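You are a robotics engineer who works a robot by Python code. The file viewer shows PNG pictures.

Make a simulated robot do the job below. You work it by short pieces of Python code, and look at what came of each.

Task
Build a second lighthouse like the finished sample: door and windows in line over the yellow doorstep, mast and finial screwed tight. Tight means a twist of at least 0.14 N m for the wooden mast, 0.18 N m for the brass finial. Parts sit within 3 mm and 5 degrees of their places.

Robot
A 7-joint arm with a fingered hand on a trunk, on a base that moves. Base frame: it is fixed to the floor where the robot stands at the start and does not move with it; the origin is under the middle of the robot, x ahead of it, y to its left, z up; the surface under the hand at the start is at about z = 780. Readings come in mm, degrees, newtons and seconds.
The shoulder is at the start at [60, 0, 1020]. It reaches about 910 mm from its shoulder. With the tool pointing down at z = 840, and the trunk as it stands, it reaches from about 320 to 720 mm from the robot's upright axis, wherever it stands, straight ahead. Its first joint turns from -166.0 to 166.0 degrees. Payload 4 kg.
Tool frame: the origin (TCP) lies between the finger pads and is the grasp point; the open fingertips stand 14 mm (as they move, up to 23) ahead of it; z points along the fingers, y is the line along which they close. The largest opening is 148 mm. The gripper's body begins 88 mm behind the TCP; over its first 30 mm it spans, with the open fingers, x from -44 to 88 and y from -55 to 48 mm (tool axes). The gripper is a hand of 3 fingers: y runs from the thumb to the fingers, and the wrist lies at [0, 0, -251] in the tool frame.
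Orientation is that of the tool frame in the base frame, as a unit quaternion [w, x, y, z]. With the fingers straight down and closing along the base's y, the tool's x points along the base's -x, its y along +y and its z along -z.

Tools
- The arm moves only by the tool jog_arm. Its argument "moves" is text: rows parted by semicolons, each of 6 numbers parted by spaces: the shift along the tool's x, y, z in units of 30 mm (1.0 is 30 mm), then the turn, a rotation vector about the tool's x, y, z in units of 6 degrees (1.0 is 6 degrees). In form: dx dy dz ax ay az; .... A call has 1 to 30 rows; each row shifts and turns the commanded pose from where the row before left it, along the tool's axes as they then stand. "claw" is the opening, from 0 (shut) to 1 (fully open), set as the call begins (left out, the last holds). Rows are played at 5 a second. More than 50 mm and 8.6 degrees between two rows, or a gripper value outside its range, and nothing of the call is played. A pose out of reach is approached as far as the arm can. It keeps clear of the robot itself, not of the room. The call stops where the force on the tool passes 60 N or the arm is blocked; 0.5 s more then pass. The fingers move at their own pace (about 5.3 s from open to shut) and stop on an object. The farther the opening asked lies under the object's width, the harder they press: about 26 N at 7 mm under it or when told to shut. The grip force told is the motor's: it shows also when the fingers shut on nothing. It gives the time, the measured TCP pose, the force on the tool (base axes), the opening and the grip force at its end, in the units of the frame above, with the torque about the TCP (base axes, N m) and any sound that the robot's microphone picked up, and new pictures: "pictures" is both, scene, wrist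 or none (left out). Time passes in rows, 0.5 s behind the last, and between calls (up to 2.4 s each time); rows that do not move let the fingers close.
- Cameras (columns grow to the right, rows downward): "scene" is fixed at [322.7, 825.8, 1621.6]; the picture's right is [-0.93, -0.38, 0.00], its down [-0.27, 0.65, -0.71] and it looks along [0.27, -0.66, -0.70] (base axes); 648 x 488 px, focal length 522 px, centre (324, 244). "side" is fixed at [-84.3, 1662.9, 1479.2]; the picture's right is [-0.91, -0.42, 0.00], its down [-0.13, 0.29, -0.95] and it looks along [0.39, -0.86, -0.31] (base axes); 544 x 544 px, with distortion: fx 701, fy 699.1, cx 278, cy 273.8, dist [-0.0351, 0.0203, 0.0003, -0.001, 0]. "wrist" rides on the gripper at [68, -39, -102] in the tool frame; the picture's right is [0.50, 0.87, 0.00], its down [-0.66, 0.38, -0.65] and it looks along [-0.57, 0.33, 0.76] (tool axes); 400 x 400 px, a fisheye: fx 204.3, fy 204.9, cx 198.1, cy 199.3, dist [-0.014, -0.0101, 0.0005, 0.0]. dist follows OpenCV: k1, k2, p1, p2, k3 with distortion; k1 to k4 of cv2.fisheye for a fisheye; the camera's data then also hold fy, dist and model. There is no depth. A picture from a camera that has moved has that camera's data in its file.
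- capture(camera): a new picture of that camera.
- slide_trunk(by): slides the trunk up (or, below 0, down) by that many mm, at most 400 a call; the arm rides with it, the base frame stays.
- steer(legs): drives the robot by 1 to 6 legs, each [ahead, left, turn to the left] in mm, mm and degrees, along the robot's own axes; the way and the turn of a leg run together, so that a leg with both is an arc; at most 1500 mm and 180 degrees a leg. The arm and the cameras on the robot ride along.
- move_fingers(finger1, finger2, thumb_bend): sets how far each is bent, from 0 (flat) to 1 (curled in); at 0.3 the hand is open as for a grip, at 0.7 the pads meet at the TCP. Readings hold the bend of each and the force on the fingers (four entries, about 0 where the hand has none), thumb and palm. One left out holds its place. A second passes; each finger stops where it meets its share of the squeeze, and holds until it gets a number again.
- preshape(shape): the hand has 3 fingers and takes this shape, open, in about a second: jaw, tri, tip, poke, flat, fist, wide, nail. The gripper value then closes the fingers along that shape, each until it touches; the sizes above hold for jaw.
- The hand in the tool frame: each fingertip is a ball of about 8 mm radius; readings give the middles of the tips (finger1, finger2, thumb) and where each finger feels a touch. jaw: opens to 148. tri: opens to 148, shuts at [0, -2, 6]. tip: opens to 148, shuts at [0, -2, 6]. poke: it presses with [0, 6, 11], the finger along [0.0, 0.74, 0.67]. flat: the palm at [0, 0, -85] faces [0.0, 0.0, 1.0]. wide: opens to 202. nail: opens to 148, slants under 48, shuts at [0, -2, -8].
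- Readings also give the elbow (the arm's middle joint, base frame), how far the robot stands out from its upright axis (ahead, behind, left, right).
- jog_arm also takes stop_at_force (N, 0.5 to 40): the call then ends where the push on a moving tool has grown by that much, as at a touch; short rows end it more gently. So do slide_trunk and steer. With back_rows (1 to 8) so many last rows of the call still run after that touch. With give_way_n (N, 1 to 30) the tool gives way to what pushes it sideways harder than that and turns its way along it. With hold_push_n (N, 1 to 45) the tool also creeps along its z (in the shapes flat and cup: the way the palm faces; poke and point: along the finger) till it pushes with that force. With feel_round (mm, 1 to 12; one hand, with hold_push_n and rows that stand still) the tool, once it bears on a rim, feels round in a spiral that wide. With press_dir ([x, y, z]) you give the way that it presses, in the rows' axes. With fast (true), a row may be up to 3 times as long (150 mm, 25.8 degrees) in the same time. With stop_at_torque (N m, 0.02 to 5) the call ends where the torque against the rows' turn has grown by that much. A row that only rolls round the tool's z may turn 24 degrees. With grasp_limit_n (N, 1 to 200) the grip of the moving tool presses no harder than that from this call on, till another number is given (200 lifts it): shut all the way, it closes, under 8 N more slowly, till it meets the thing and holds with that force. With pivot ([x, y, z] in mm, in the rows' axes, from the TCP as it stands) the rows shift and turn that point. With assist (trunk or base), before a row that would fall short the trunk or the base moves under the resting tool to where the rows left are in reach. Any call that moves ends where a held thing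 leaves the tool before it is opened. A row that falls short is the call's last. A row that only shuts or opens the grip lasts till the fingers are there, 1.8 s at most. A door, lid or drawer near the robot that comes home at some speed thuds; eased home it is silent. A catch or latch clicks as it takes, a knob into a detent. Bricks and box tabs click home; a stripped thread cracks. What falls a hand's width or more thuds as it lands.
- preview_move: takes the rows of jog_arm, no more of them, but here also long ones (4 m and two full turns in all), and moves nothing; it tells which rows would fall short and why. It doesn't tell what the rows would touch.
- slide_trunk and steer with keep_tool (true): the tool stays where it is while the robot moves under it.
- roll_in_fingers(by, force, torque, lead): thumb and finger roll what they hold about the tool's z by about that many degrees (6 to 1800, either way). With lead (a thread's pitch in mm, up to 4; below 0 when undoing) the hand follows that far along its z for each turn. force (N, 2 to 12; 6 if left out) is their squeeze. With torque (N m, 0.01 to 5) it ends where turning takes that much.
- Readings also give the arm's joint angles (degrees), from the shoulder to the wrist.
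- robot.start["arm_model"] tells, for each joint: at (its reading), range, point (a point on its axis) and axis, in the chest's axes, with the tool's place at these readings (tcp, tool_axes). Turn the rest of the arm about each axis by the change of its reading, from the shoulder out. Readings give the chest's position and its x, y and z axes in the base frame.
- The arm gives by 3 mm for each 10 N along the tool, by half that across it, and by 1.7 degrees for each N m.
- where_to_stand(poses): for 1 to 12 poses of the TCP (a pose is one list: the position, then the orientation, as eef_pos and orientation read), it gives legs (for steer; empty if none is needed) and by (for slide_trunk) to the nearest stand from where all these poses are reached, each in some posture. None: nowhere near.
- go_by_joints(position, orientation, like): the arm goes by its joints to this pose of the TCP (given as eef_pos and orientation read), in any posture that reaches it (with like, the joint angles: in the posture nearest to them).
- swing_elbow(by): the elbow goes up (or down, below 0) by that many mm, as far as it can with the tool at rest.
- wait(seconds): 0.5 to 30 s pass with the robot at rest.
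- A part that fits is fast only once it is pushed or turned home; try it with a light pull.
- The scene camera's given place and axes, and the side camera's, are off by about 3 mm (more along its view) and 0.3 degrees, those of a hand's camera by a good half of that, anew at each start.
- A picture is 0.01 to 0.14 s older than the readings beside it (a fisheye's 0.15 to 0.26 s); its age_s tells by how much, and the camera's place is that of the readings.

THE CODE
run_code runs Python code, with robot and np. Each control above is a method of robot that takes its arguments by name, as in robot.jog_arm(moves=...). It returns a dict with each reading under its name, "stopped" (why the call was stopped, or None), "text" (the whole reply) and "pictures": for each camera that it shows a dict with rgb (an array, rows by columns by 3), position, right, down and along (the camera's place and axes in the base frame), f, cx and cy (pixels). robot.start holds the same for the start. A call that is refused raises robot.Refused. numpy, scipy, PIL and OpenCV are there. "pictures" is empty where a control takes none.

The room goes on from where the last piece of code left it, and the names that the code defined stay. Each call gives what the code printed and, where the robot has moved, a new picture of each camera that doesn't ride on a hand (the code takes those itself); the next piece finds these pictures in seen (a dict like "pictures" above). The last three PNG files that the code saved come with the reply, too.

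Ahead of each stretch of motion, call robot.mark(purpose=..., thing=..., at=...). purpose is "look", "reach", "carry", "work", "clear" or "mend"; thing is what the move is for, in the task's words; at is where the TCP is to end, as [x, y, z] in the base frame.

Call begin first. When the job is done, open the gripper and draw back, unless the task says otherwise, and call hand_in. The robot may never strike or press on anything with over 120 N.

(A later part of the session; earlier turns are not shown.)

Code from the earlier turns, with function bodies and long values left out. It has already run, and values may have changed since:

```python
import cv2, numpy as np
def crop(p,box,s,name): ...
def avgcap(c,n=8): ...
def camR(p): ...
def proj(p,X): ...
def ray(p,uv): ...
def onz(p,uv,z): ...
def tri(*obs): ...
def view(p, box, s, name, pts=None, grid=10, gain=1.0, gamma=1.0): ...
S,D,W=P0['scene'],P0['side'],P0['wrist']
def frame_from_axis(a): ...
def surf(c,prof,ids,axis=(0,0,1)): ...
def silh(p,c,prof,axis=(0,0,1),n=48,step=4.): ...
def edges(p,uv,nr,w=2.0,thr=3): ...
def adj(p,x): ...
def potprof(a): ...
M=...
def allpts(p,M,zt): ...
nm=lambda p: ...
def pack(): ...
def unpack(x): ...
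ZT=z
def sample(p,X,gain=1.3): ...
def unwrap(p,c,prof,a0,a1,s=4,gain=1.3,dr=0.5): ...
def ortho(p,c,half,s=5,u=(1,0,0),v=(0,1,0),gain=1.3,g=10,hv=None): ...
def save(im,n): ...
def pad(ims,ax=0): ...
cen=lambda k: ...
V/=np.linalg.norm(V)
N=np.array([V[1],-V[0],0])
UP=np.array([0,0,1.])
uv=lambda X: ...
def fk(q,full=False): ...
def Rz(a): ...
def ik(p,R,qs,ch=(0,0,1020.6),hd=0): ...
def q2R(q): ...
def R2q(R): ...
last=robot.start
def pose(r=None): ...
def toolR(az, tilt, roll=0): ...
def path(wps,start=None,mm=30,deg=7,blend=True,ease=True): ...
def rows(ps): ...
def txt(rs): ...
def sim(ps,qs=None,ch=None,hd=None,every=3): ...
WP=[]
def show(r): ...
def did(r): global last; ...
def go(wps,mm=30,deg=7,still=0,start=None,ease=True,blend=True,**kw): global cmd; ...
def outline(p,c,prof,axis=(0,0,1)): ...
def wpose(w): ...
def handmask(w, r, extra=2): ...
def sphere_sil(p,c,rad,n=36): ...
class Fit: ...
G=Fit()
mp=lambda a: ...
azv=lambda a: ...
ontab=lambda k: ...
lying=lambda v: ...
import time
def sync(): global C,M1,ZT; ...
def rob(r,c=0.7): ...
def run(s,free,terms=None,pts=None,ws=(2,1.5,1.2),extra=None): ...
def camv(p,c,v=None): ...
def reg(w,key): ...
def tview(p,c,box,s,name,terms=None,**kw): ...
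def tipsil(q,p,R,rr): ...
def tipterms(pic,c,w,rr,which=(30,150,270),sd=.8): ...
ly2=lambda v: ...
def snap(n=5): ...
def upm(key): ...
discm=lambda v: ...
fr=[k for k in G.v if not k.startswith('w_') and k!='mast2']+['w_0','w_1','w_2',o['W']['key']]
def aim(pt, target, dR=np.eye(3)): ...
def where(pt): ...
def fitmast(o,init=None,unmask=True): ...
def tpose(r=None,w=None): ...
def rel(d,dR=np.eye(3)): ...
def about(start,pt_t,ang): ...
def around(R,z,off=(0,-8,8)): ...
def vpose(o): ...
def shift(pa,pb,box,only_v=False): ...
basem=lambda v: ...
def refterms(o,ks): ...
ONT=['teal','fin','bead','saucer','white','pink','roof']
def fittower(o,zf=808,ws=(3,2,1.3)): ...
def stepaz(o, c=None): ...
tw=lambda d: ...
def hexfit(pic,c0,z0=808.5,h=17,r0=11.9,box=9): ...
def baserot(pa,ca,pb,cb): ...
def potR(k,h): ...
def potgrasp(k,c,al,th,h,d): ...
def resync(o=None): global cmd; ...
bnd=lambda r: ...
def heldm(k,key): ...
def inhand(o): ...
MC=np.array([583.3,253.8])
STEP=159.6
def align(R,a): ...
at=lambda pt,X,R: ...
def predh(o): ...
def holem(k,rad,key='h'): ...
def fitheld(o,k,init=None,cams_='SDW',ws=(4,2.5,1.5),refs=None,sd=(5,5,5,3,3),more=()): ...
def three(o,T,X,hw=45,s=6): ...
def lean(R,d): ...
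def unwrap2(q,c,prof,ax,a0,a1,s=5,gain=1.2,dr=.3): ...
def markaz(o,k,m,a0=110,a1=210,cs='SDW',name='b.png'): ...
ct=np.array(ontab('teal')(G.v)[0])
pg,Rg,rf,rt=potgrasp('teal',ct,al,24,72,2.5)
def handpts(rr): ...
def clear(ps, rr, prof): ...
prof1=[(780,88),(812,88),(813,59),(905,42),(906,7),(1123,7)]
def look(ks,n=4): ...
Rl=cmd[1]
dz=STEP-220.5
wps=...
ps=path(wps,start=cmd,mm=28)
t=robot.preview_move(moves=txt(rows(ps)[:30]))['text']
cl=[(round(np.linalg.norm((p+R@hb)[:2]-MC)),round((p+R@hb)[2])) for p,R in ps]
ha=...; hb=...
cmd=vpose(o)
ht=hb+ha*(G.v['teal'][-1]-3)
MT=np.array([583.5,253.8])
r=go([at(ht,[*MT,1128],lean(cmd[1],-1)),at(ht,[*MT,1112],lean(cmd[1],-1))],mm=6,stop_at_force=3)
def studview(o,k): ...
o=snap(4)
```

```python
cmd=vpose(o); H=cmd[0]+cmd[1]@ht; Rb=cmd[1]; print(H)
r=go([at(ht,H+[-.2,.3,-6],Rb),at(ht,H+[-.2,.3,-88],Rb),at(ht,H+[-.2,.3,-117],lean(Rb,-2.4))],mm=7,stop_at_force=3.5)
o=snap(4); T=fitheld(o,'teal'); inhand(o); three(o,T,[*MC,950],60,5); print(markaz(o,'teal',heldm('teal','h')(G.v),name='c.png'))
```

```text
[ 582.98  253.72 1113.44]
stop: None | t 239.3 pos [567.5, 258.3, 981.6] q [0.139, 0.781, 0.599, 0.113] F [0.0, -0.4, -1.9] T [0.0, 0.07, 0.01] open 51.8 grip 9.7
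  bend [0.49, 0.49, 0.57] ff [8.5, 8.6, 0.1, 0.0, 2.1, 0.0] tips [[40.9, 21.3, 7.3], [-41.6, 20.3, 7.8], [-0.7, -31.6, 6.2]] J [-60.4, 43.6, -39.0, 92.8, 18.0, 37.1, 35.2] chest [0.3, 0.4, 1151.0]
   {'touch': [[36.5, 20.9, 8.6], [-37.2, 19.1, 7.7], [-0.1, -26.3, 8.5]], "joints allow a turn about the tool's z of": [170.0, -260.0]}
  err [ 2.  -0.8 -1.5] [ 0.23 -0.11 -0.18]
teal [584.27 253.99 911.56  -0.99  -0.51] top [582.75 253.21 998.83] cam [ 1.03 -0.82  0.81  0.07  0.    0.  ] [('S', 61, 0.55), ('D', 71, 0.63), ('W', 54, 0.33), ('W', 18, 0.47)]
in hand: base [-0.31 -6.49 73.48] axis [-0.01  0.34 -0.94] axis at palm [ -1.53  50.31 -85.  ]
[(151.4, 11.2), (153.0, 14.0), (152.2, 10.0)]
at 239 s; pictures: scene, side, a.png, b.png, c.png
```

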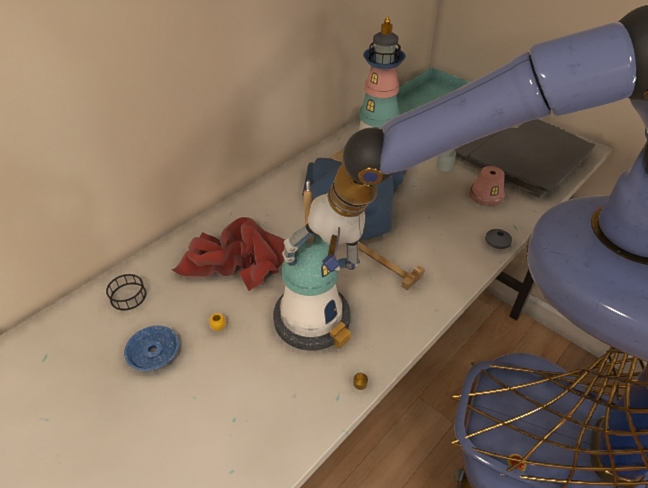

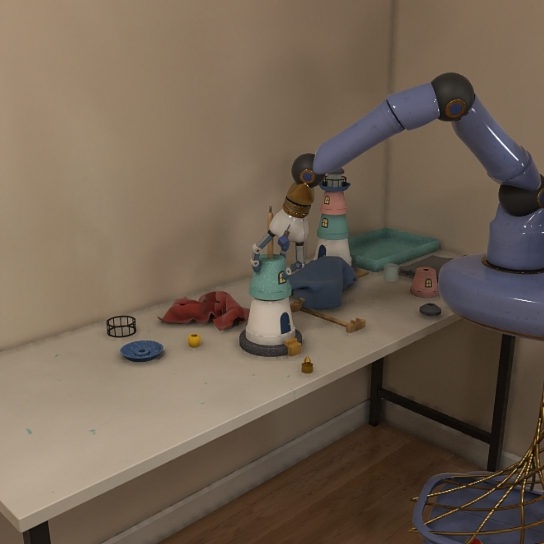

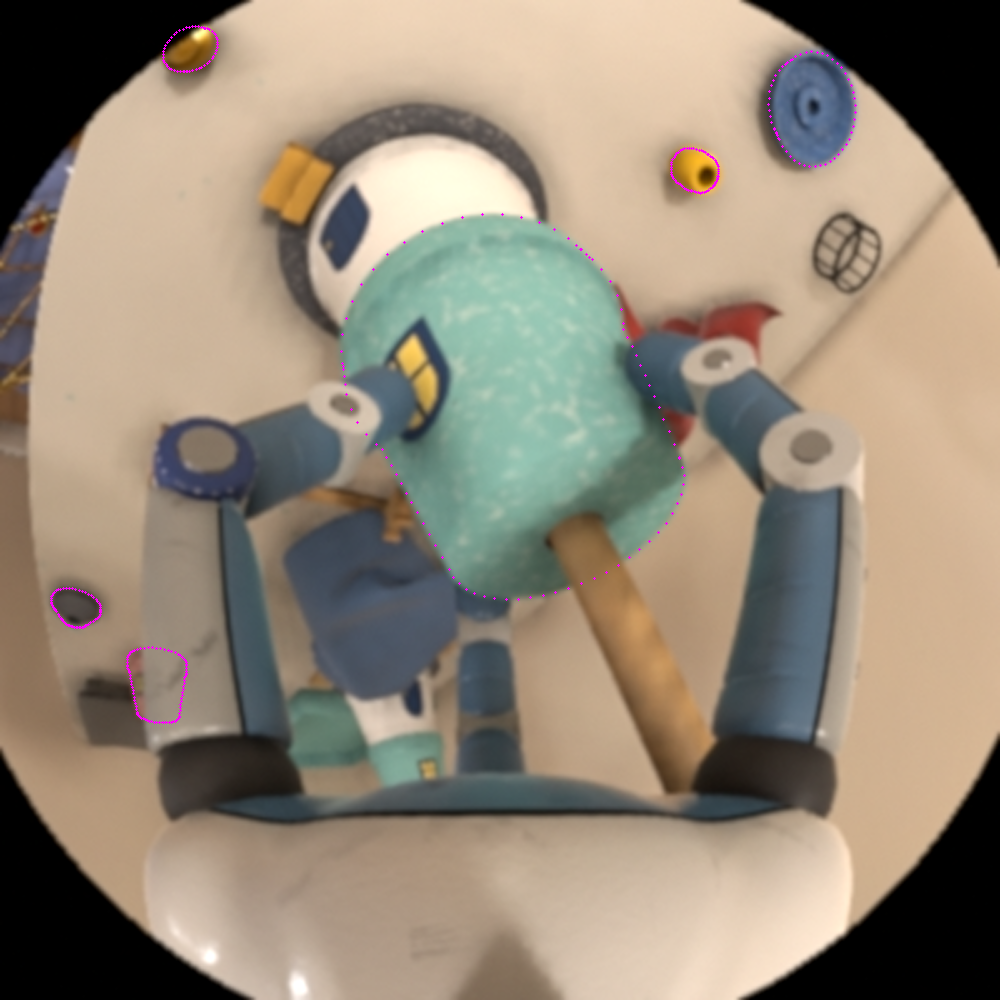

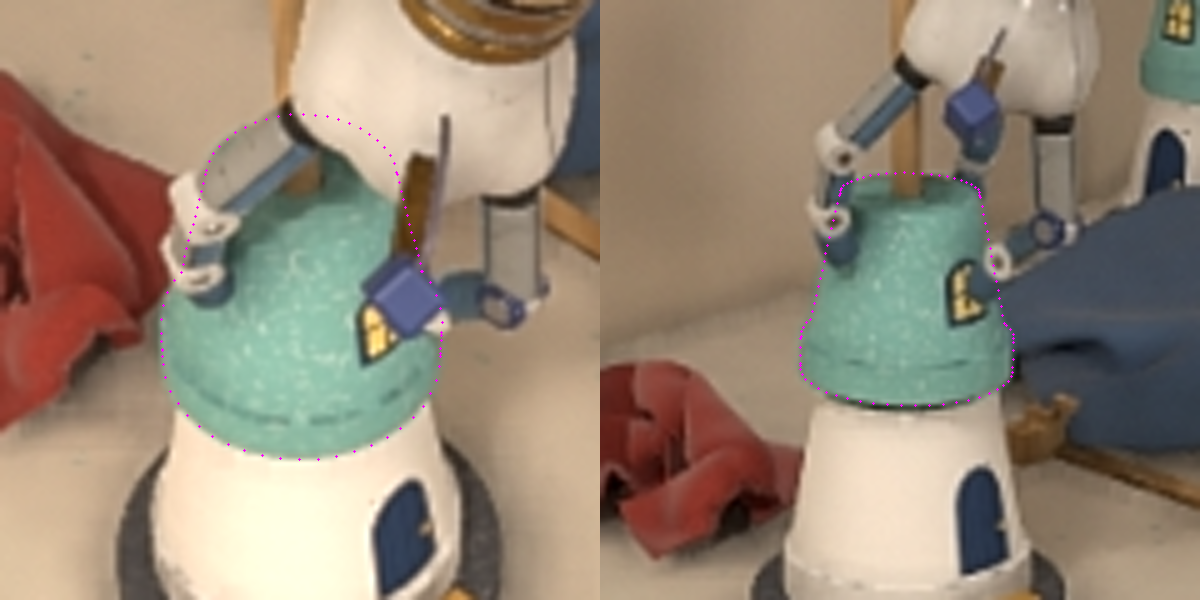

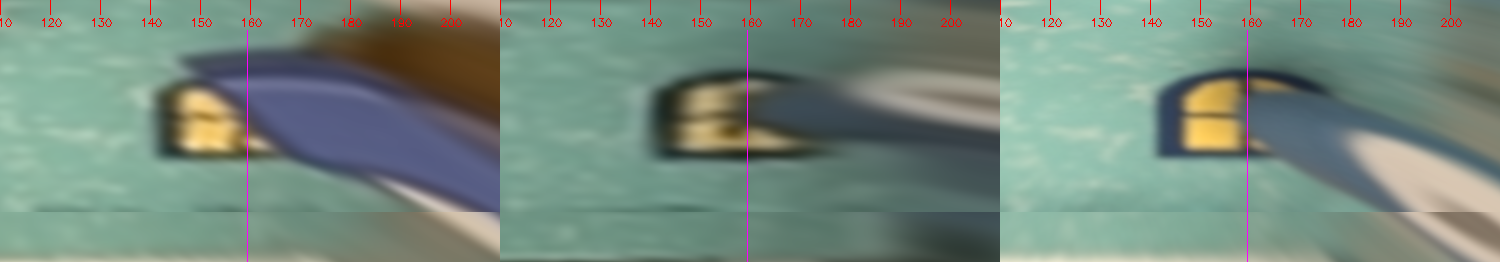

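```python
cmd=vpose(o); B=cmd[0]+cmd[1]@hb; Rn=Rz(.5)@lean(cmd[1],-.7)
r=go([at(hb,B+[-.4,0,-3],Rn),at(hb,B+[-.4,0,-30],Rn)],mm=2.5,ease=False,stop_at_force=3.5)
o=snap(4); T=fitheld(o,'teal'); three(o,T,[*MC,930],60,5)
```

```text
stop: stopped in row 9: the force on the tool changed by as much as was asked; the commanded pose now lies on the row's line, as far along as the tool got | t 241.6 pos [565.5, 258.4, 965.4] q [0.133, 0.779, 0.604, 0.107] F [-0.5, -0.3, -0.3] T [-0.06, -0.02, -0.04] open 51.3 grip 10.3
  bend [0.49, 0.49, 0.57] ff [8.9, 9.7, 0.1, 0.0, 2.2, 0.2] tips [[40.9, 21.3, 7.3], [-41.6, 20.3, 7.8], [-0.7, -31.6, 6.2]] J [-58.9, 45.0, -37.3, 92.4, 18.8, 36.3, 34.2] chest [0.1, 0.4, 1150.9]
   {'touch': [[35.5, 21.4, 8.4], [-37.7, 18.9, 7.5], [-0.3, -25.9, 9.2]], "joints allow a turn about the tool's z of": [170.0, -260.0], 'stopped in row 9': "the force on the tool changed by as much as was asked; the commanded pose now lies on the row's line, as far along as the tool got"}
teal [583.77 253.89 894.85  -0.39   0.42] top [583.17 254.53 982.13] cam [-0.26 -0.32  0.18  0.03  0.08 -0.12] [('S', 60, 0.55), ('D', 70, 0.5), ('W', 51, 0.28), ('W', 19, 0.47)]
at 242 s; pictures: scene, side, a.png, b.png
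```

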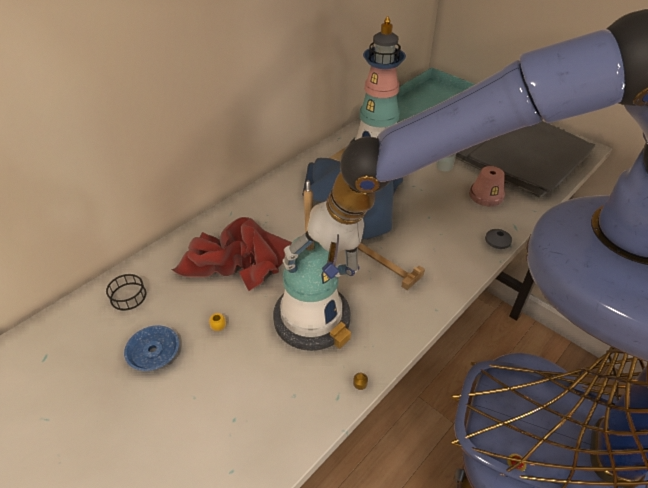

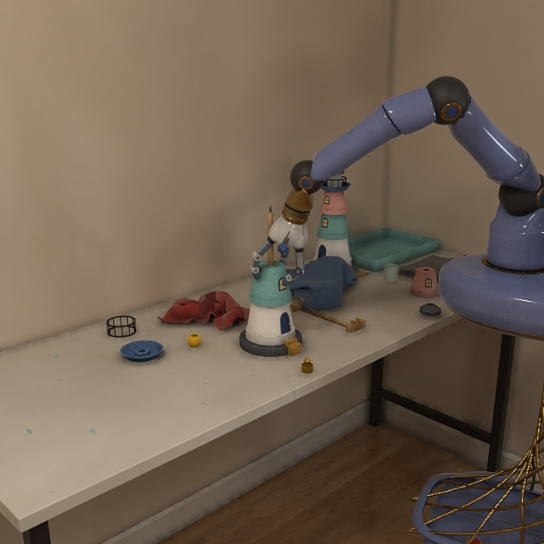

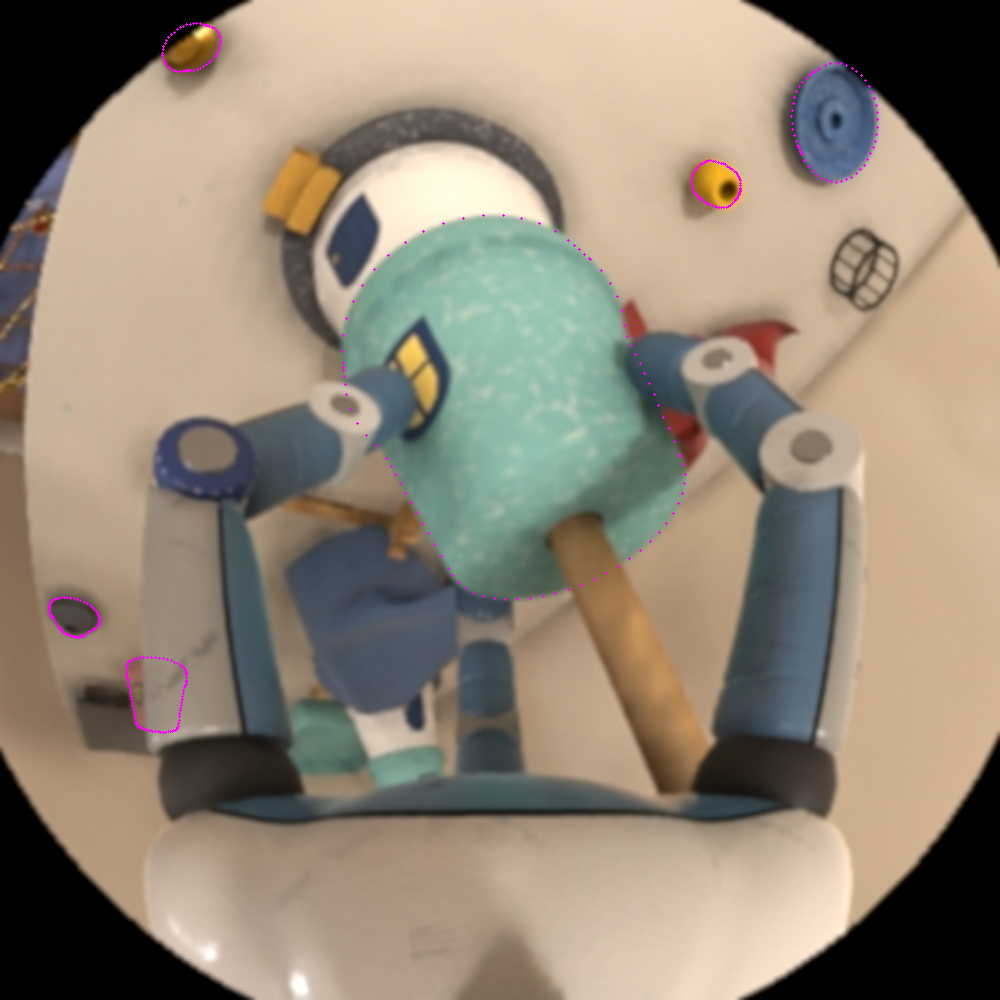

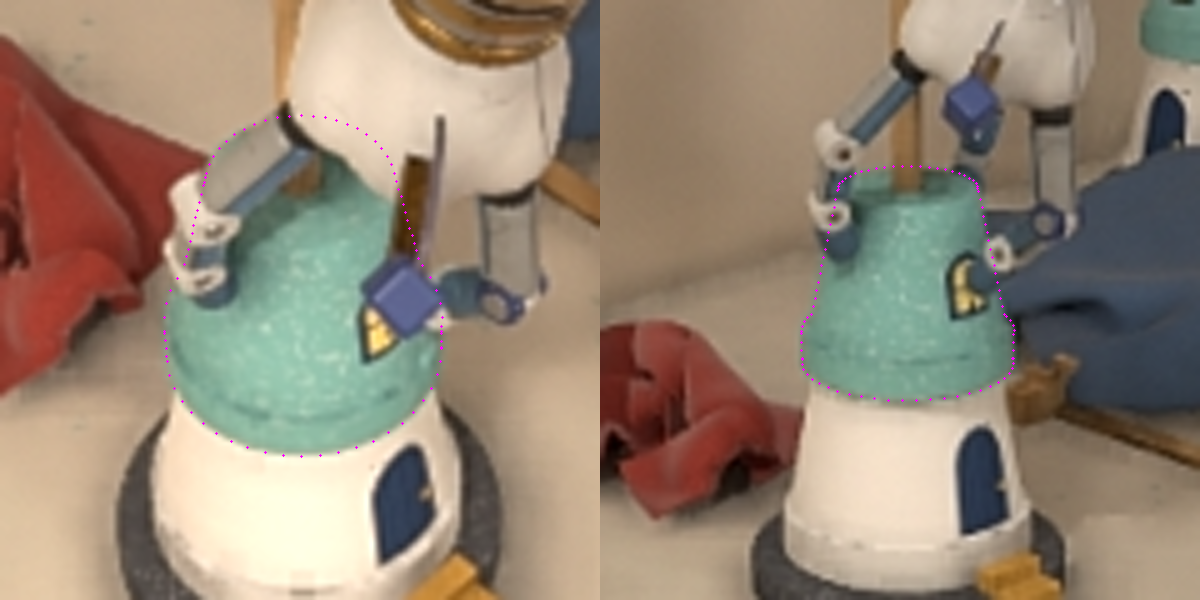

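```python
resync(o); cp=np.array(ontab('pink')(G.v)[0]); Rg=toolR(90,0); hp=G.v['pink'][-1]; pg=cp+UP*(hp-7.5+6)
wps=[(cmd[0]+azv(165)*65+UP*30,cmd[1]),(np.array([455,150,1000.]),lean(cmd[1],-6)),(pg+UP*95+[10,40,0],Rg),(pg+UP*45,Rg)]
prof2=[(780,88),(812,88),(813,59),(894,44),(895,50),(982,33),(983,7),(1123,7)]
ps=path(wps,start=cmd,mm=34); print(clear(ps,58,prof2)); t=robot.preview_move(moves=txt(rows(ps+[(pg,Rg)])))['text']; print(len(ps),t)
if t.startswith('every'):
    robot.mark(purpose='clear',thing='teal pot with a window',at=[float(x) for x in wps[0][0]])
    r=did(robot.move_fingers(finger1=bnd(57),finger2=bnd(57),thumb_bend=bnd(50)))
    robot.mark(purpose='reach',thing='pink pot with a window',at=[float(x) for x in pg])
    r=go(wps,mm=34,claw=0.66)
    o=look(['pink','roof','glass'])
    T=fitheld(o,'teal',np.r_[MC,895,0,0],cams_='SD',refs=['pink'],sd=(1,1,5,3,3)); print(markaz(o,'teal',heldm('teal','h')(G.v),cs='SD')); HT=G.v['h'].copy()
    print(markaz(o,'pink',ontab('pink')(G.v),70,170,'W','c.png'))
```

```text
[0, 2, 16, 37, 31, 34, 48, 72, 99, 127, 157, 187, 218, 248, 279, 309, 334, 359, 383, 405, 415, 421]
22 every row is in reach
fingertips at the last pose, as now bent (base frame): [[349.0, -219.0, 840.0], [348.0, -302.0, 840.0], [297.0, -260.0, 841.0]]
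stop: None | t 242.9 pos [566.0, 259.5, 965.1] q [0.133, 0.779, 0.604, 0.108] F [-0.3, 0.0, 0.1] T [0.02, -0.02, 0.01] open 79.5 grip 0.2
  bend [0.43, 0.43, 0.47] ff [0.0, 0.0, 0.0, 0.0, 0.1, 0.2] tips [[50.9, 29.1, 5.8], [-50.1, 29.4, 5.9], [0.2, -49.4, 5.8]] J [-58.8, 45.0, -37.2, 92.5, 18.9, 36.1, 34.1] chest [-0.0, 0.4, 1151.0]
   {'mean force': [-0.43, 0.12, 0.14]}
stop: None | t 247.5 pos [327.2, -259.2, 891.3] q [0.001, 0.709, 0.705, 0.003] F [-0.4, 0.7, -1.0] T [-0.02, -0.01, 0.03] open 98.7 grip 0.1
  bend [0.44, 0.43, 0.44] ff [0.0, 0.0, 0.0, 0.1, 0.0, 0.1] tips [[49.3, 27.7, 5.7], [-49.2, 29.4, 5.9], [0.5, -57.1, 6.2]] J [18.4, 34.8, -30.3, 124.6, 36.7, 29.4, -76.6] chest [-0.1, 0.2, 1150.9]
   {"joints allow a turn about the tool's z of": [280.0, -190.0]}
  err [-2.1  0.9 -3.8] [ 0.16 -0.32 -0.32]
[ 1.54 -0.2   0.74 -0.09 -0.16 -0.01] pose-cmd [-0.79  1.76 -3.71] [ 0.19 -0.23 -0.07] [('W', 66, 0.4), ('W', 5, 0.42), ('W', 61, 0.5)]
teal [583.88 253.53 893.66  -0.01   0.3 ] top [583.87 253.98 980.95] cam [ 1.46 -0.26  0.46  0.01 -0.17 -0.04] [('S', 82, 0.27), ('D', 84, 0.3), ('W', 66, 0.42)]
[(159.9, 24.6), (160.2, 25.6)]
[(120.2, 21.2)]
at 247 s; pictures: scene, side, a.png, b.png, c.png
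```

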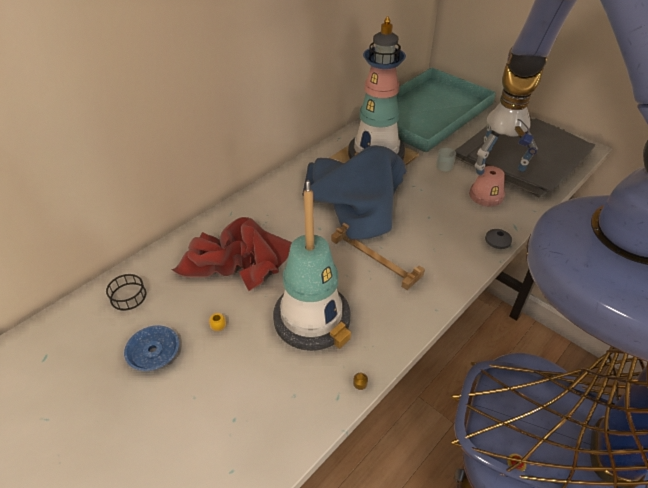

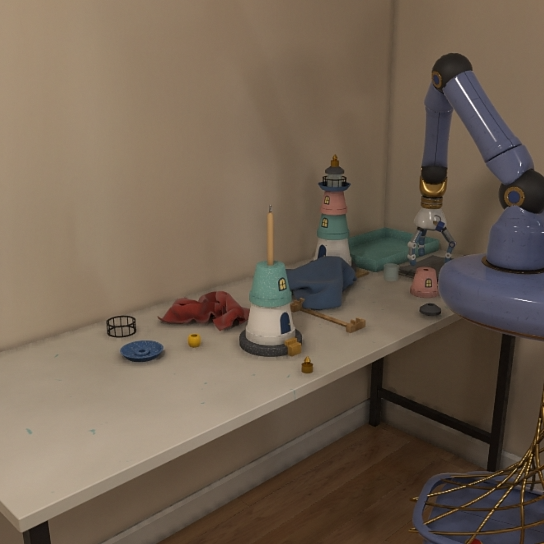

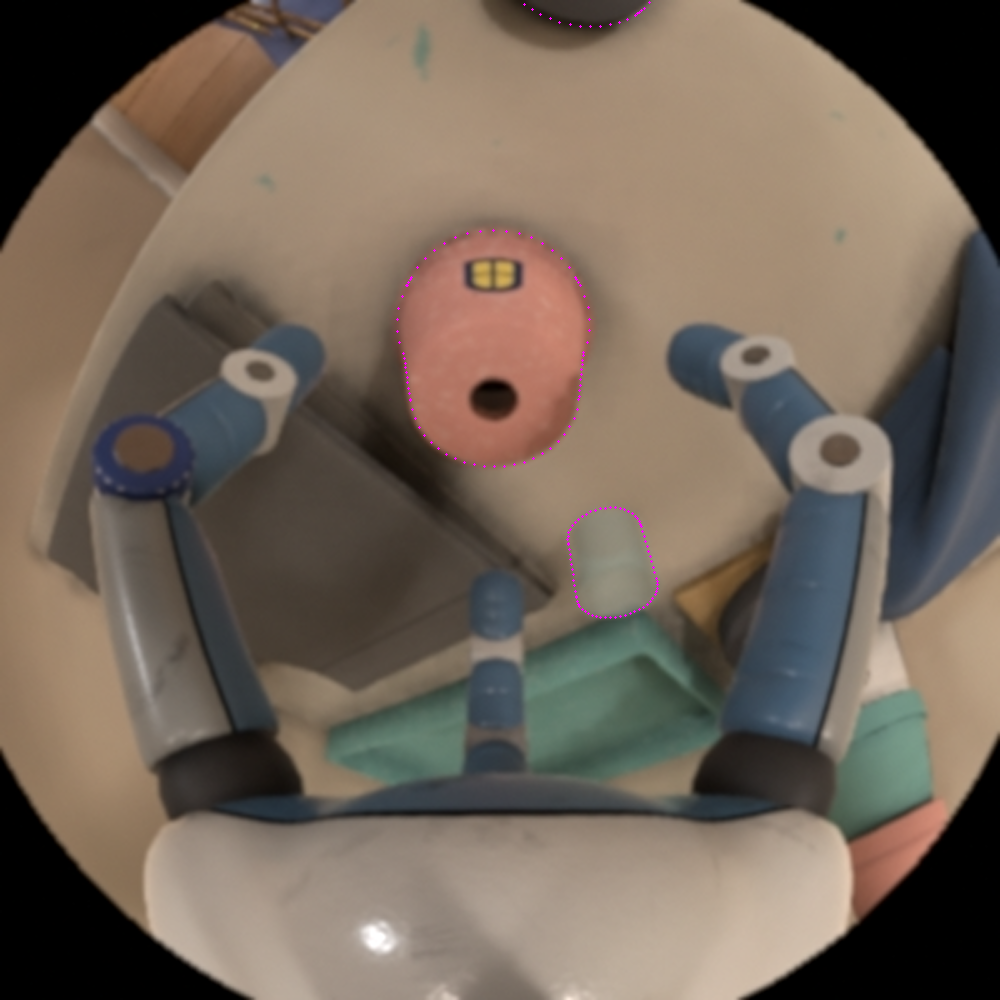

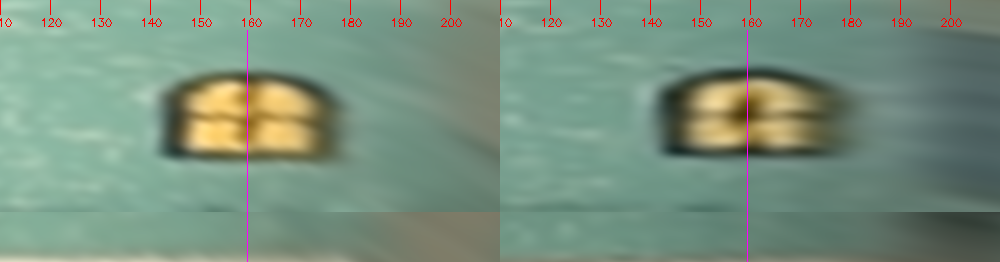

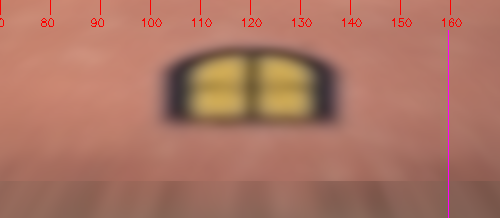

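```python
o_pink=o
idx={i:(x['r']['time_s'],x['r']['eef_pos']) for i,x in enumerate(WP)}
pick=lambda t:[x for x in WP if abs(x['r']['time_s']-t)<.06][-1]
add=[(pick(196.0),['white','pink','roof','glass']),(pick(224.2),['teal','bead','saucer']),(pick(247.5),['pink','roof','glass']),(pick(40.9),['base','teal','fin','bead','saucer','white','pink','roof']),(pick(192.2),['fin','bead','saucer','white','pink']),(pick(33.7),['teal','fin','bead']),(pick(241.6),['fin','bead','saucer'])]
for x,ks in add: G.terms+=refterms(x,ks); fr.append(x['W']['key'])
fr=list(dict.fromkeys(fr))
for k in fr:
    if k.startswith('w_'): G.pr[k]=(np.zeros(6),np.array([.7,.7,.7,.13,.13,.13]))
old=dict(G.v); t0=time.time(); v=G.run(fr,ws=(2.2,1.4)); print(time.time()-t0)
for k in fr:
    if not k.startswith('w_'): print(k,v[k],(v[k]-old[k])[:3])
sync()
```

```text
61.271167039871216
S [ 0.5   0.83 -0.16  0.35  0.05 -0.09] [-0.68 -1.34  0.14]
D [-2.81 -0.89 -2.05  0.2   0.02  0.02] [-1.88 -1.21  0.82]
W [-0.05 -0.43  0.07  0.07 -0.32  0.06] [ 1.28  0.   -0.62]
zt [780.11] [0.93]
white [ 470.   -105.04   59.04   18.57   56.11   42.05  104.1 ] [-0.2   0.11  0.03]
teal [607.8  462.07  50.12  17.41  46.84  32.88  87.36] [ 0.85 -0.34 -0.17]
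pink [ 329.35 -260.3    41.29   13.26   38.9    26.9    71.15] [ 0.03 -0.2   0.92]
base [571.2  247.06  75.35  20.17] [ 0.41 -0.21  0.18]
saucer [830.68 436.98  38.37  49.52  14.33] [ 0.65 -0.65 -1.62]
bead [746.78 339.97  14.81  26.15] [ 0.66 -0.38 -0.24]
roof [ 276.8  -105.5    29.49   10.15   13.07   25.12] [0.17 0.09 0.06]
fin [447.   353.21  12.43  14.85] [ 0.67  0.01 -0.  ]
glass [ 453.53 -342.07   22.56   43.69] [-0.33 -0.11  0.03]
mast [359.85 104.91 806.25 -21.25] [0.32 0.17 0.65]
mdim [  2.95  19.09   6.79 296.56  10.9  314.2 ] [ 0.    0.   -0.02]
tiprad [8.77 0.51 0.06] [-0.04 -0.01 -0.07]
mu [569.72 247.5  837.06   0.06   0.44] [ 0.5  -0.14  0.7 ]
disc [49.09 28.6 ] [ 0.07 -0.16]
at 247 s; pictures: none, as the robot has not moved
```

```python
st=tri((camv(S,'S'),(387,15.5)),(camv(D,'D'),(334.7,153.5)))[0]; print(st)
G.par('sxy',st[:2],10); G.par('sz',[805,899,979,1051,1101,1122],6)
sk=['white','teal','pink','saucer','roof','fin']
sm=lambda i:(lambda v:([*v['sxy'],v['sz'][i]],M[sk[i]][1](v[sk[i]][2:]),(0,0,1)))
def visible_sel(i,ms,p,c):
    def sel(ids,u,nr):
        q=camv(p,c); ok=np.ones(len(u),bool)
        for j,m in enumerate(ms):
            if j>i:
                hull=cv2.convexHull(proj(q,outline(q,*m(G.v))).astype(np.float32)); ok&=np.array([cv2.pointPolygonTest(hull,(float(a),float(b)),True)<-1 for a,b in u])
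        return ok
    return sel
ms=[sm(i) for i in range(6)]; Wv=pick(232.6)['W']; Wv2=pick(196.0)['W']
TS=[dict(p=p_,c=c_,m=ms[i],sel=visible_sel(i,ms,p_,c_)) for i in range(6) for p_,c_ in ((S,'S'),(D,'D'),(Wv,'W'),(W,'W'))]
G.run(['sxy','sz'],TS,[],ws=(3,2,1.3)); print(G.v['sxy'],G.v['sz'],G.sd['sz'],np.diff(G.v['sz']))
save(pad([tview(S,'S',(340,10,430,170),6,None,TS,gain=1.4),tview(D,'D',(300,145,370,275),7,None,TS,gain=1.4)],1),'a.png')
o=o_pink; G.par('tw',[583.5,253.7],5); G.par('tz',[801,894,809],4)
tms=[lambda v:([*v['tw'],v['zt'][0]],M['base'][1](v['base'][2:]),(0,0,1))]+[(lambda i:lambda v:([*v['tw'],v['tz'][i]],M[sk[i]][1](v[sk[i]][2:]),(0,0,1)))(i) for i in range(2)]+[lambda v:([*v['tw'],v['tz'][2]+v['mdim'][5]],mp(v['mdim'])[:3]+[(v['mdim'][2],135)],(0,0,-1))]
TT=[dict(p=o[c_],c=c_,m=tms[i],sel=visible_sel(i,tms,o[c_],c_)) for i in range(4) for c_ in 'SD']
G.run(['tw','tz'],TT,[],ws=(2,1.3)); print(G.v['tw'],G.v['tz'])
save(pad([tview(o['S'],'S',(265,170,360,355),5,None,TT),tview(o['D'],'D',(230,200,315,360),6,None,TT)],1),'b.png')
```

```text
[ 636.2 -312.  1159. ]
[ 636.73 -313.37] [ 811.13  904.86  980.76 1052.63 1096.72 1122.88] [0.96 0.37 0.3  0.26 0.39 0.49] [93.73 75.89 71.88 44.09 26.16]
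[584.2  253.45] [801.97 894.3  807.56]
at 247 s; pictures: a.png, b.png
```

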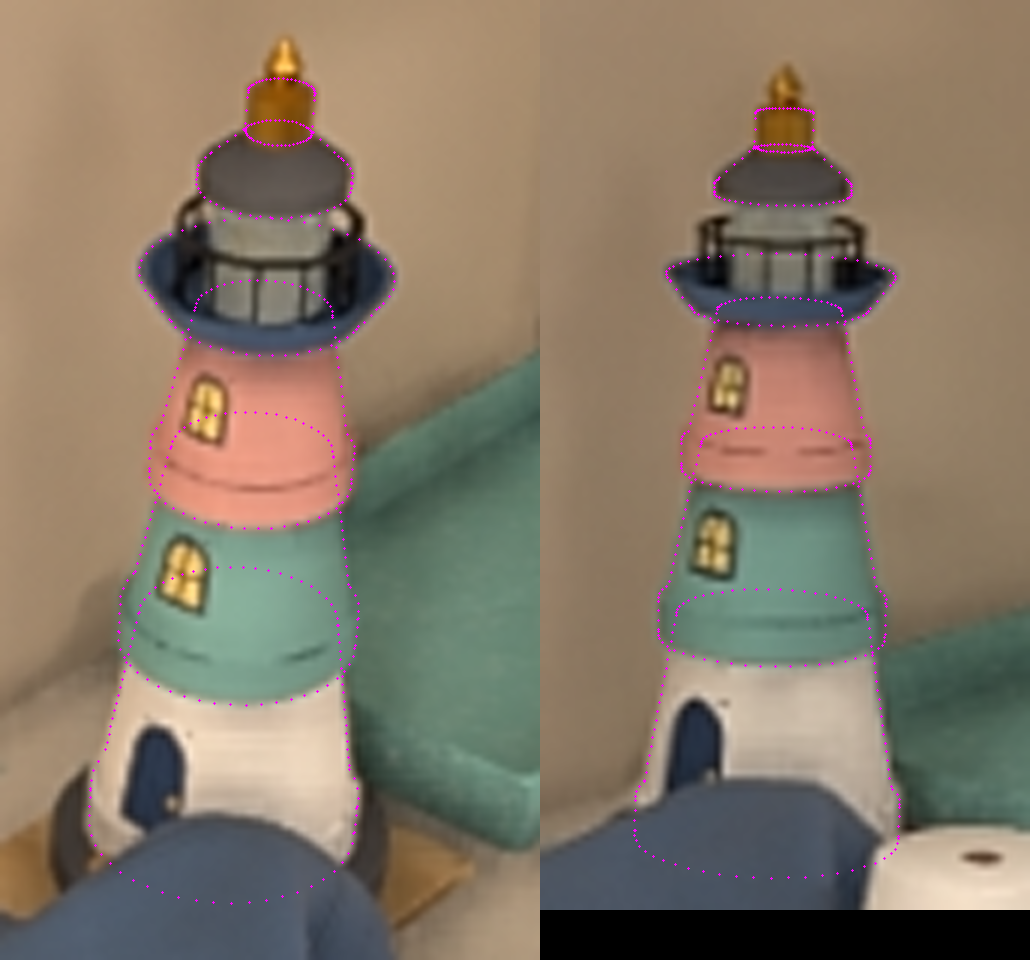

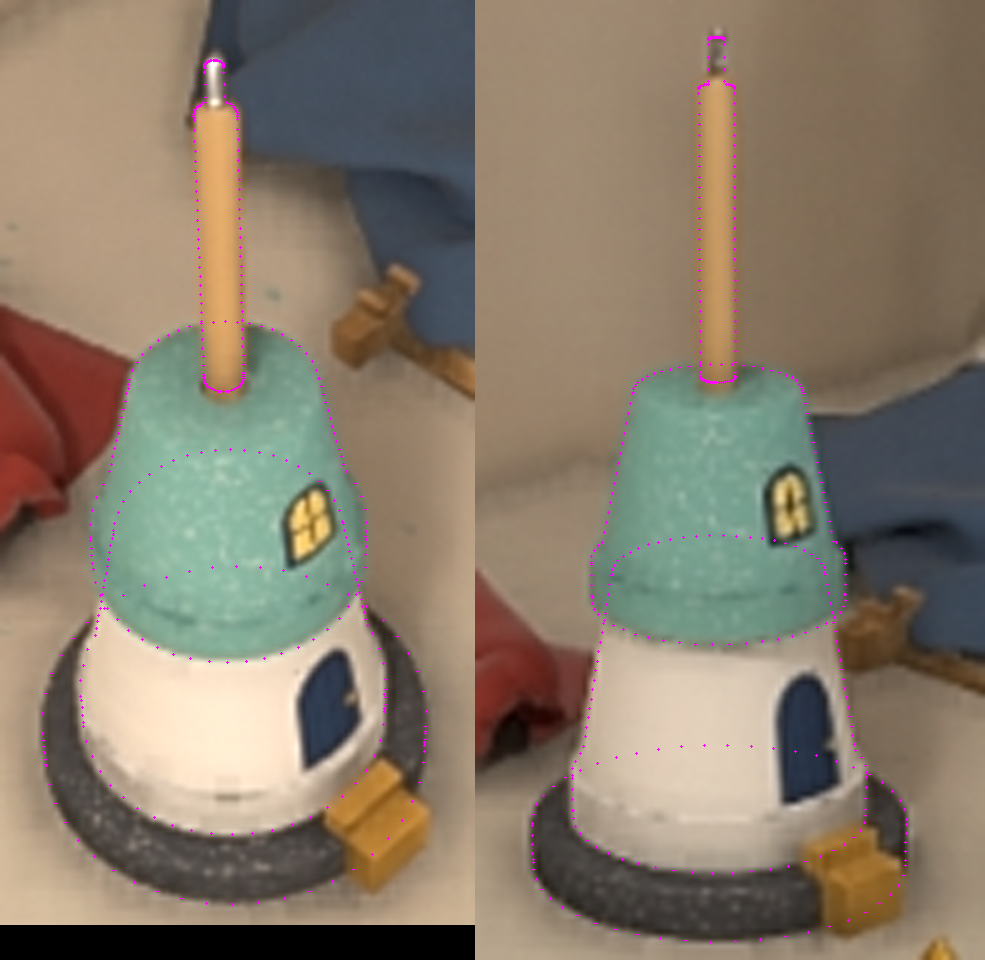

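```python
MC=np.array([584.1,253.5]); MT=MC.copy(); G.v['b2']=MC.copy()
resync(o); cp=np.array(ontab('pink')(G.v)[0]); hp=G.v['pink'][-1]; pg=cp+UP*(hp-5.8+6); print(pg)
r=go([(pg,Rg)],mm=16,claw=0.5)
o=look(['pink','glass'],3); e=vpose(o)[0]-pg
if abs(e[2])<1.8 and np.linalg.norm(e[:2])<3:
    r=did(robot.jog_arm(moves=txt([tw(0)]*2),claw=0.0,grasp_limit_n=12))
    o=snap(4); T=fitheld(o,'pink',np.r_[cp,0,0],refs=['glass']); hb,ha=inhand(o); three(o,T,cp+[0,0,60],40,6); print(markaz(o,'pink',heldm('pink','h')(G.v),70,170,'W','c.png'))
```

```text
[ 329.35 -260.3   851.45]
stop: None | t 248.7 pos [329.8, -260.6, 852.3] q [-0.001, 0.706, 0.708, -0.003] F [-0.2, 0.5, -0.1] T [0.01, 0.04, -0.02] open 73.2 grip 0.0
  bend [0.5, 0.5, 0.5] ff [0.0, 0.1, 0.1, 0.0, 0.0, 0.0] tips [[38.4, 22.3, 5.1], [-37.9, 21.8, 5.5], [0.1, -44.5, 6.0]] J [22.5, 40.4, -24.8, 123.2, 40.4, 24.6, -79.8] chest [0.1, 0.2, 1150.8]
   {"joints allow a turn about the tool's z of": [280.0, -190.0]}
  err [ 0.4 -0.3  0.8] [-0.16  0.32  0.16]
[-0.63  0.34  0.83  0.04  0.06  0.04] pose-cmd [ 0.1  -1.09  1.18] [-0.27  0.42  0.28] [('W', 63, 0.33), ('W', 63, 0.41)]
stop: None | t 250.2 pos [329.7, -260.6, 852.2] q [-0.001, 0.706, 0.708, -0.003] F [-0.7, -0.6, -0.1] T [0.03, 0.03, 0.04] open 52.5 grip 12.1
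  bend [0.57, 0.56, 0.56] ff [9.7, 10.0, 0.0, 0.1, 10.5, 0.0] tips [[27.7, 16.7, 5.6], [-28.6, 16.1, 6.0], [0.1, -34.0, 5.0]] J [22.5, 40.4, -24.8, 123.2, 40.4, 24.5, -79.8] chest [0.1, 0.2, 1150.8]
   {'mean force': [-0.03, 0.03, 0.06], 'touch': [[24.8, 14.0, 7.3], [-25.0, 14.0, 7.4], [-0.2, -28.3, 6.3]], "joints allow a turn about the tool's z of": [280.0, -190.0]}
pink [ 329.58 -259.88  780.35   -0.33   -0.01] top [ 329.17 -259.89  851.49] cam [-0.07 -0.34  0.44 -0.02  0.04 -0.04] [('S', 70, 0.36), ('D', 62, 0.48), ('W', 45, 0.3), ('W', 55, 0.44)]
in hand: base [ 0.8   0.62 71.96] axis [-0.   -0.01 -1.  ] axis at palm [  0.25  -1.37 -85.  ]
[(119.5, 21.4)]
at 250 s; pictures: scene, side, a.png, b.png, c.png
```

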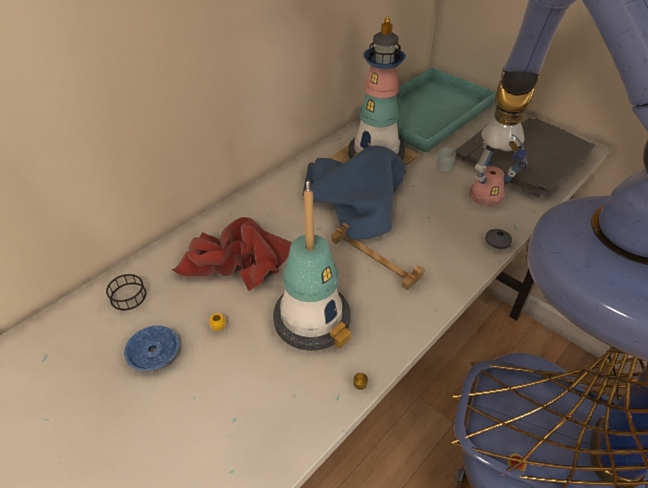

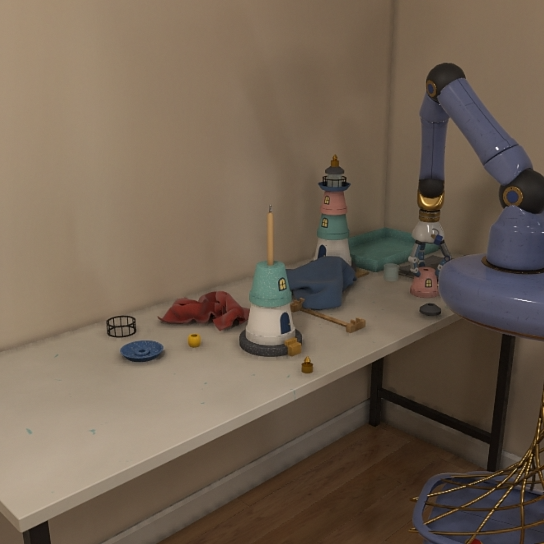

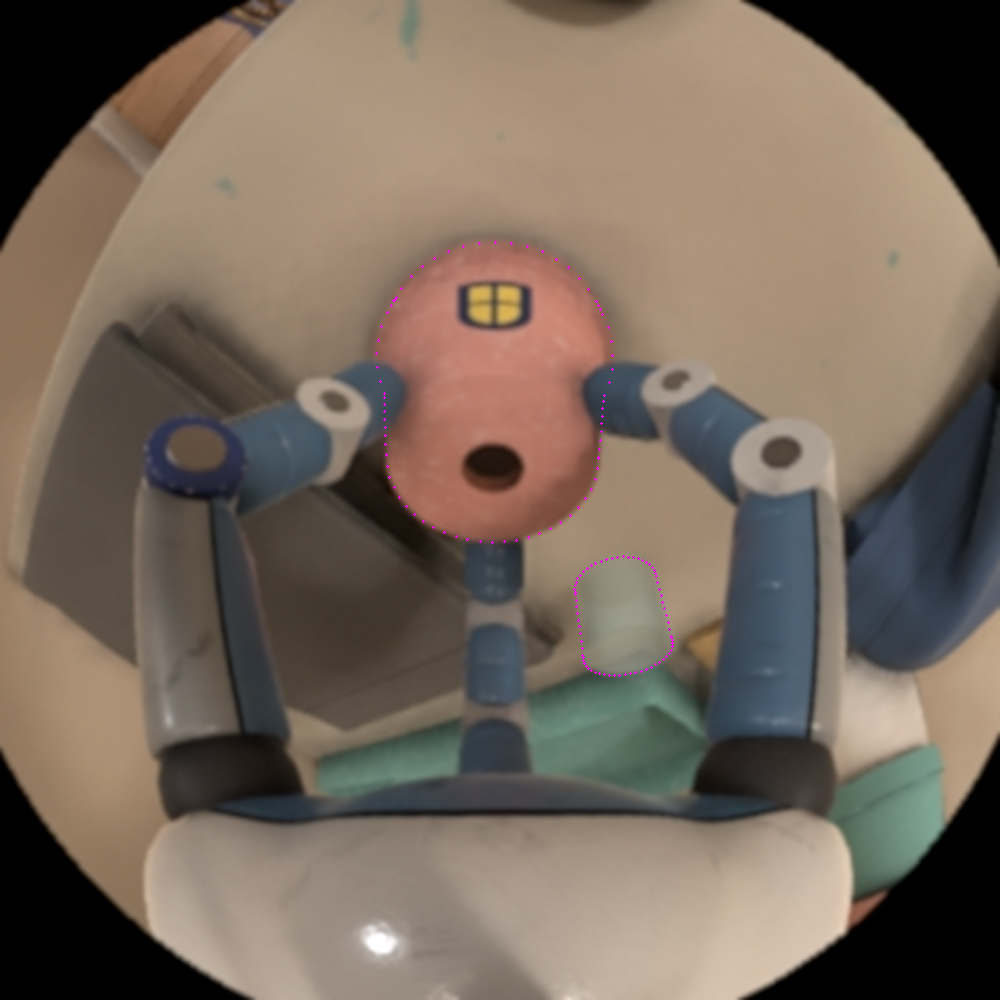

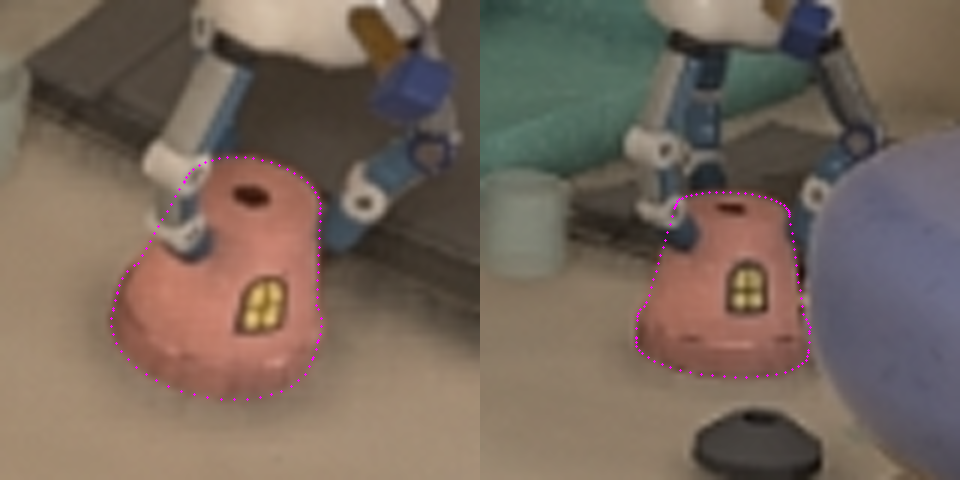

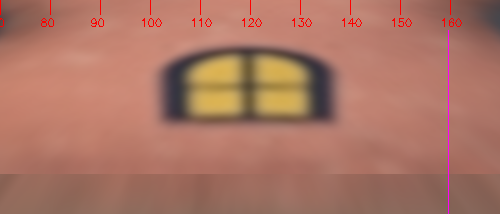

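```python
ONT.remove('pink'); resync(o); Rl=Rz(STEP-119.7)@align(cmd[1],ha); CS=105*N+610*V
robot.mark(purpose='carry',thing='pink pot with a window',at=[584.,253.5,1043.])
r=go([rel([0,0,40]),at(hb,[MC[0]-CS[0],MC[1]-CS[1],1152],Rl)],mm=28)
o=snap(3); T=fitheld(o,'pink',refs=[]); inhand(o)
rail0=tri((camv(S,'S'),(124.2,287.3)),(camv(D,'D'),(120.5,321)))[0]; print(rail0,onz(camv(S,'S'),(127.8,296),ZT+1.5),CS)
print(robot.where_to_stand(poses=[[*MC,1220,*R2q(Rl)],[*MC,1043,*R2q(Rl)],[960,343,808,*R2q(toolR(150,0))],[831,437,797,*R2q(toolR(150,0))]])['text'])
```

```text
stop: None | t 253.6 pos [271.9, -284.4, 1224.8] q [0.0, 0.424, 0.905, -0.005] F [-0.1, -0.5, -1.5] T [0.02, 0.0, 0.01] open 52.1 grip 12.1
  bend [0.57, 0.56, 0.56] ff [9.4, 10.2, 0.0, 0.1, 11.0, 0.0] tips [[27.7, 16.7, 5.6], [-29.7, 15.9, 5.9], [0.1, -34.2, 6.3]] J [8.9, -2.2, -43.0, 100.3, -1.9, 80.9, -91.4] chest [0.7, -0.7, 1151.3]
   {'touch': [[24.3, 13.2, 6.6], [-24.6, 13.4, 6.5], [0.0, -29.5, 7.4]], "joints allow a turn about the tool's z of": [260.0, -80.0]}
  err [-0.1 -3.5  0.8] [ 0.1  -0.19 -0.33]
pink [ 270.93 -284.42 1152.96   -0.34    0.27] top [ 270.5  -284.08 1224.11] cam [ 0.19 -0.02  0.44  0.02 -0.03 -0.01] [('S', 72, 0.32), ('D', 65, 0.27), ('W', 48, 0.39)]
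in hand: base [ 0.84  0.35 71.7 ] axis [ 0.   -0.01 -1.  ] axis at palm [  1.    -1.24 -85.  ]
[957.6 344.9 808.5] [957.14 345.47 781.61] [312.69 534.18   0.  ]
legs: [[375.0, 450.0, 0.0]]
by: 0.0
at 254 s; pictures: scene, side
```

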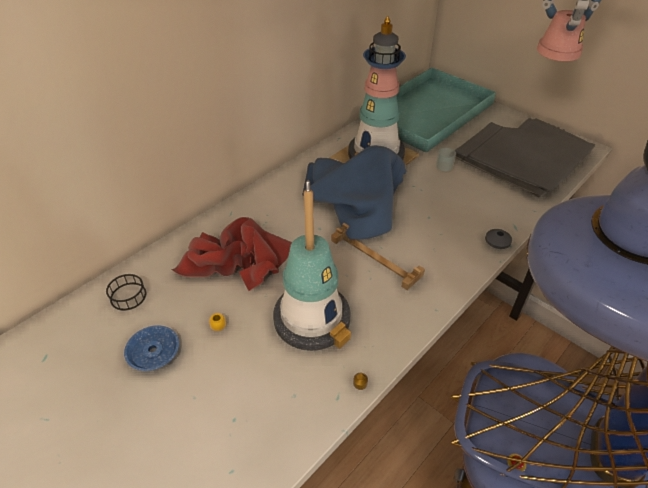

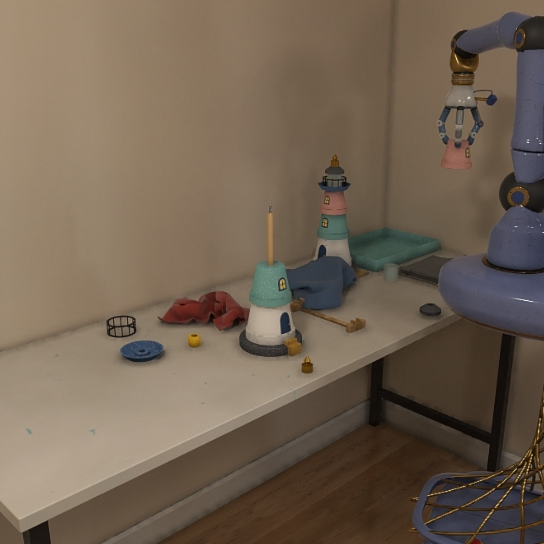

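```python
ch=[CS[0],CS[1],1151]; q=np.array(last['joint angles'])
for X,az in (([*MC,1043],130),([831,437,797],150),([957.4,345,808],150),([747,340,798],150)): print(ik(X,toolR(az,0),q,ch))
print('table leg',uv(onz(camv(D,'D'),(22,520),780)) if callable(uv) else (onz(camv(D,'D'),(22,520),780)@N,onz(camv(D,'D'),(22,520),780)@V))
r=did(robot.steer(legs=[[float(CS[0]),float(CS[1]),0]])); print(r['robot x, y, heading'],r['chest axes'])
o=snap(4); T=fitheld(o,'pink',refs=['fin','bead','saucer','roof']); hb,ha=inhand(o); three(o,T,[*MC,1150],60,5)
```

```text
(array([  15.02,   10.58,  -41.31,  123.03,    9.19,   49.35, -101.86]), np.float64(0.0074278594962802515))
(array([  3.34,  54.29, -11.21, 100.12,  19.95,  27.54, -87.78]), np.float64(0.011167532029191646))
(array([ 10.65,  73.16, -16.34,  53.89,  19.15,  55.15, -86.74]), np.float64(0.019142631939682516))
(array([  21.87,   49.82,   -6.64,  111.04,   15.  ,   19.96, -100.31]), np.float64(0.017474501731755288))
table leg [ 250.56 1177.59]
stop: None | t 257.3 pos [584.7, 260.4, 1224.0] q [0.001, 0.416, 0.909, -0.004] F [0.4, 0.5, -1.4] T [-0.01, 0.03, 0.02] open 52.1 grip 12.5
  bend [0.57, 0.56, 0.56] ff [9.5, 9.6, 0.0, 0.1, 11.4, 0.0] tips [[27.7, 16.7, 5.6], [-29.7, 15.9, 5.9], [0.1, -34.2, 6.3]] J [8.9, -2.1, -43.1, 100.3, -1.8, 80.9, -91.4] chest [310.3, 540.5, 1152.1]
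   {'touch': [[24.3, 13.2, 6.9], [-24.6, 13.4, 7.2], [-0.6, -28.9, 7.2]]}
[306.9, 539.3, 0.8] [[0.9998, 0.0179, -0.0001], [-0.0179, 0.9998, -0.0002], [0.0001, 0.0002, 1.0]]
pink [ 584.8   260.86 1153.48   -0.26   -0.3 ] top [ 584.47  260.49 1224.63] cam [-0.15 -0.28  0.1   0.01  0.01  0.1 ] [('S', 80, 0.42), ('D', 69, 0.4), ('W', 48, 0.27), ('W', 25, 0.6)]
in hand: base [ 1.34  0.66 71.92] axis [-0.01 -0.02 -1.  ] axis at palm [  0.13  -1.98 -85.  ]
at 257 s; pictures: scene, side, a.png, b.png
```

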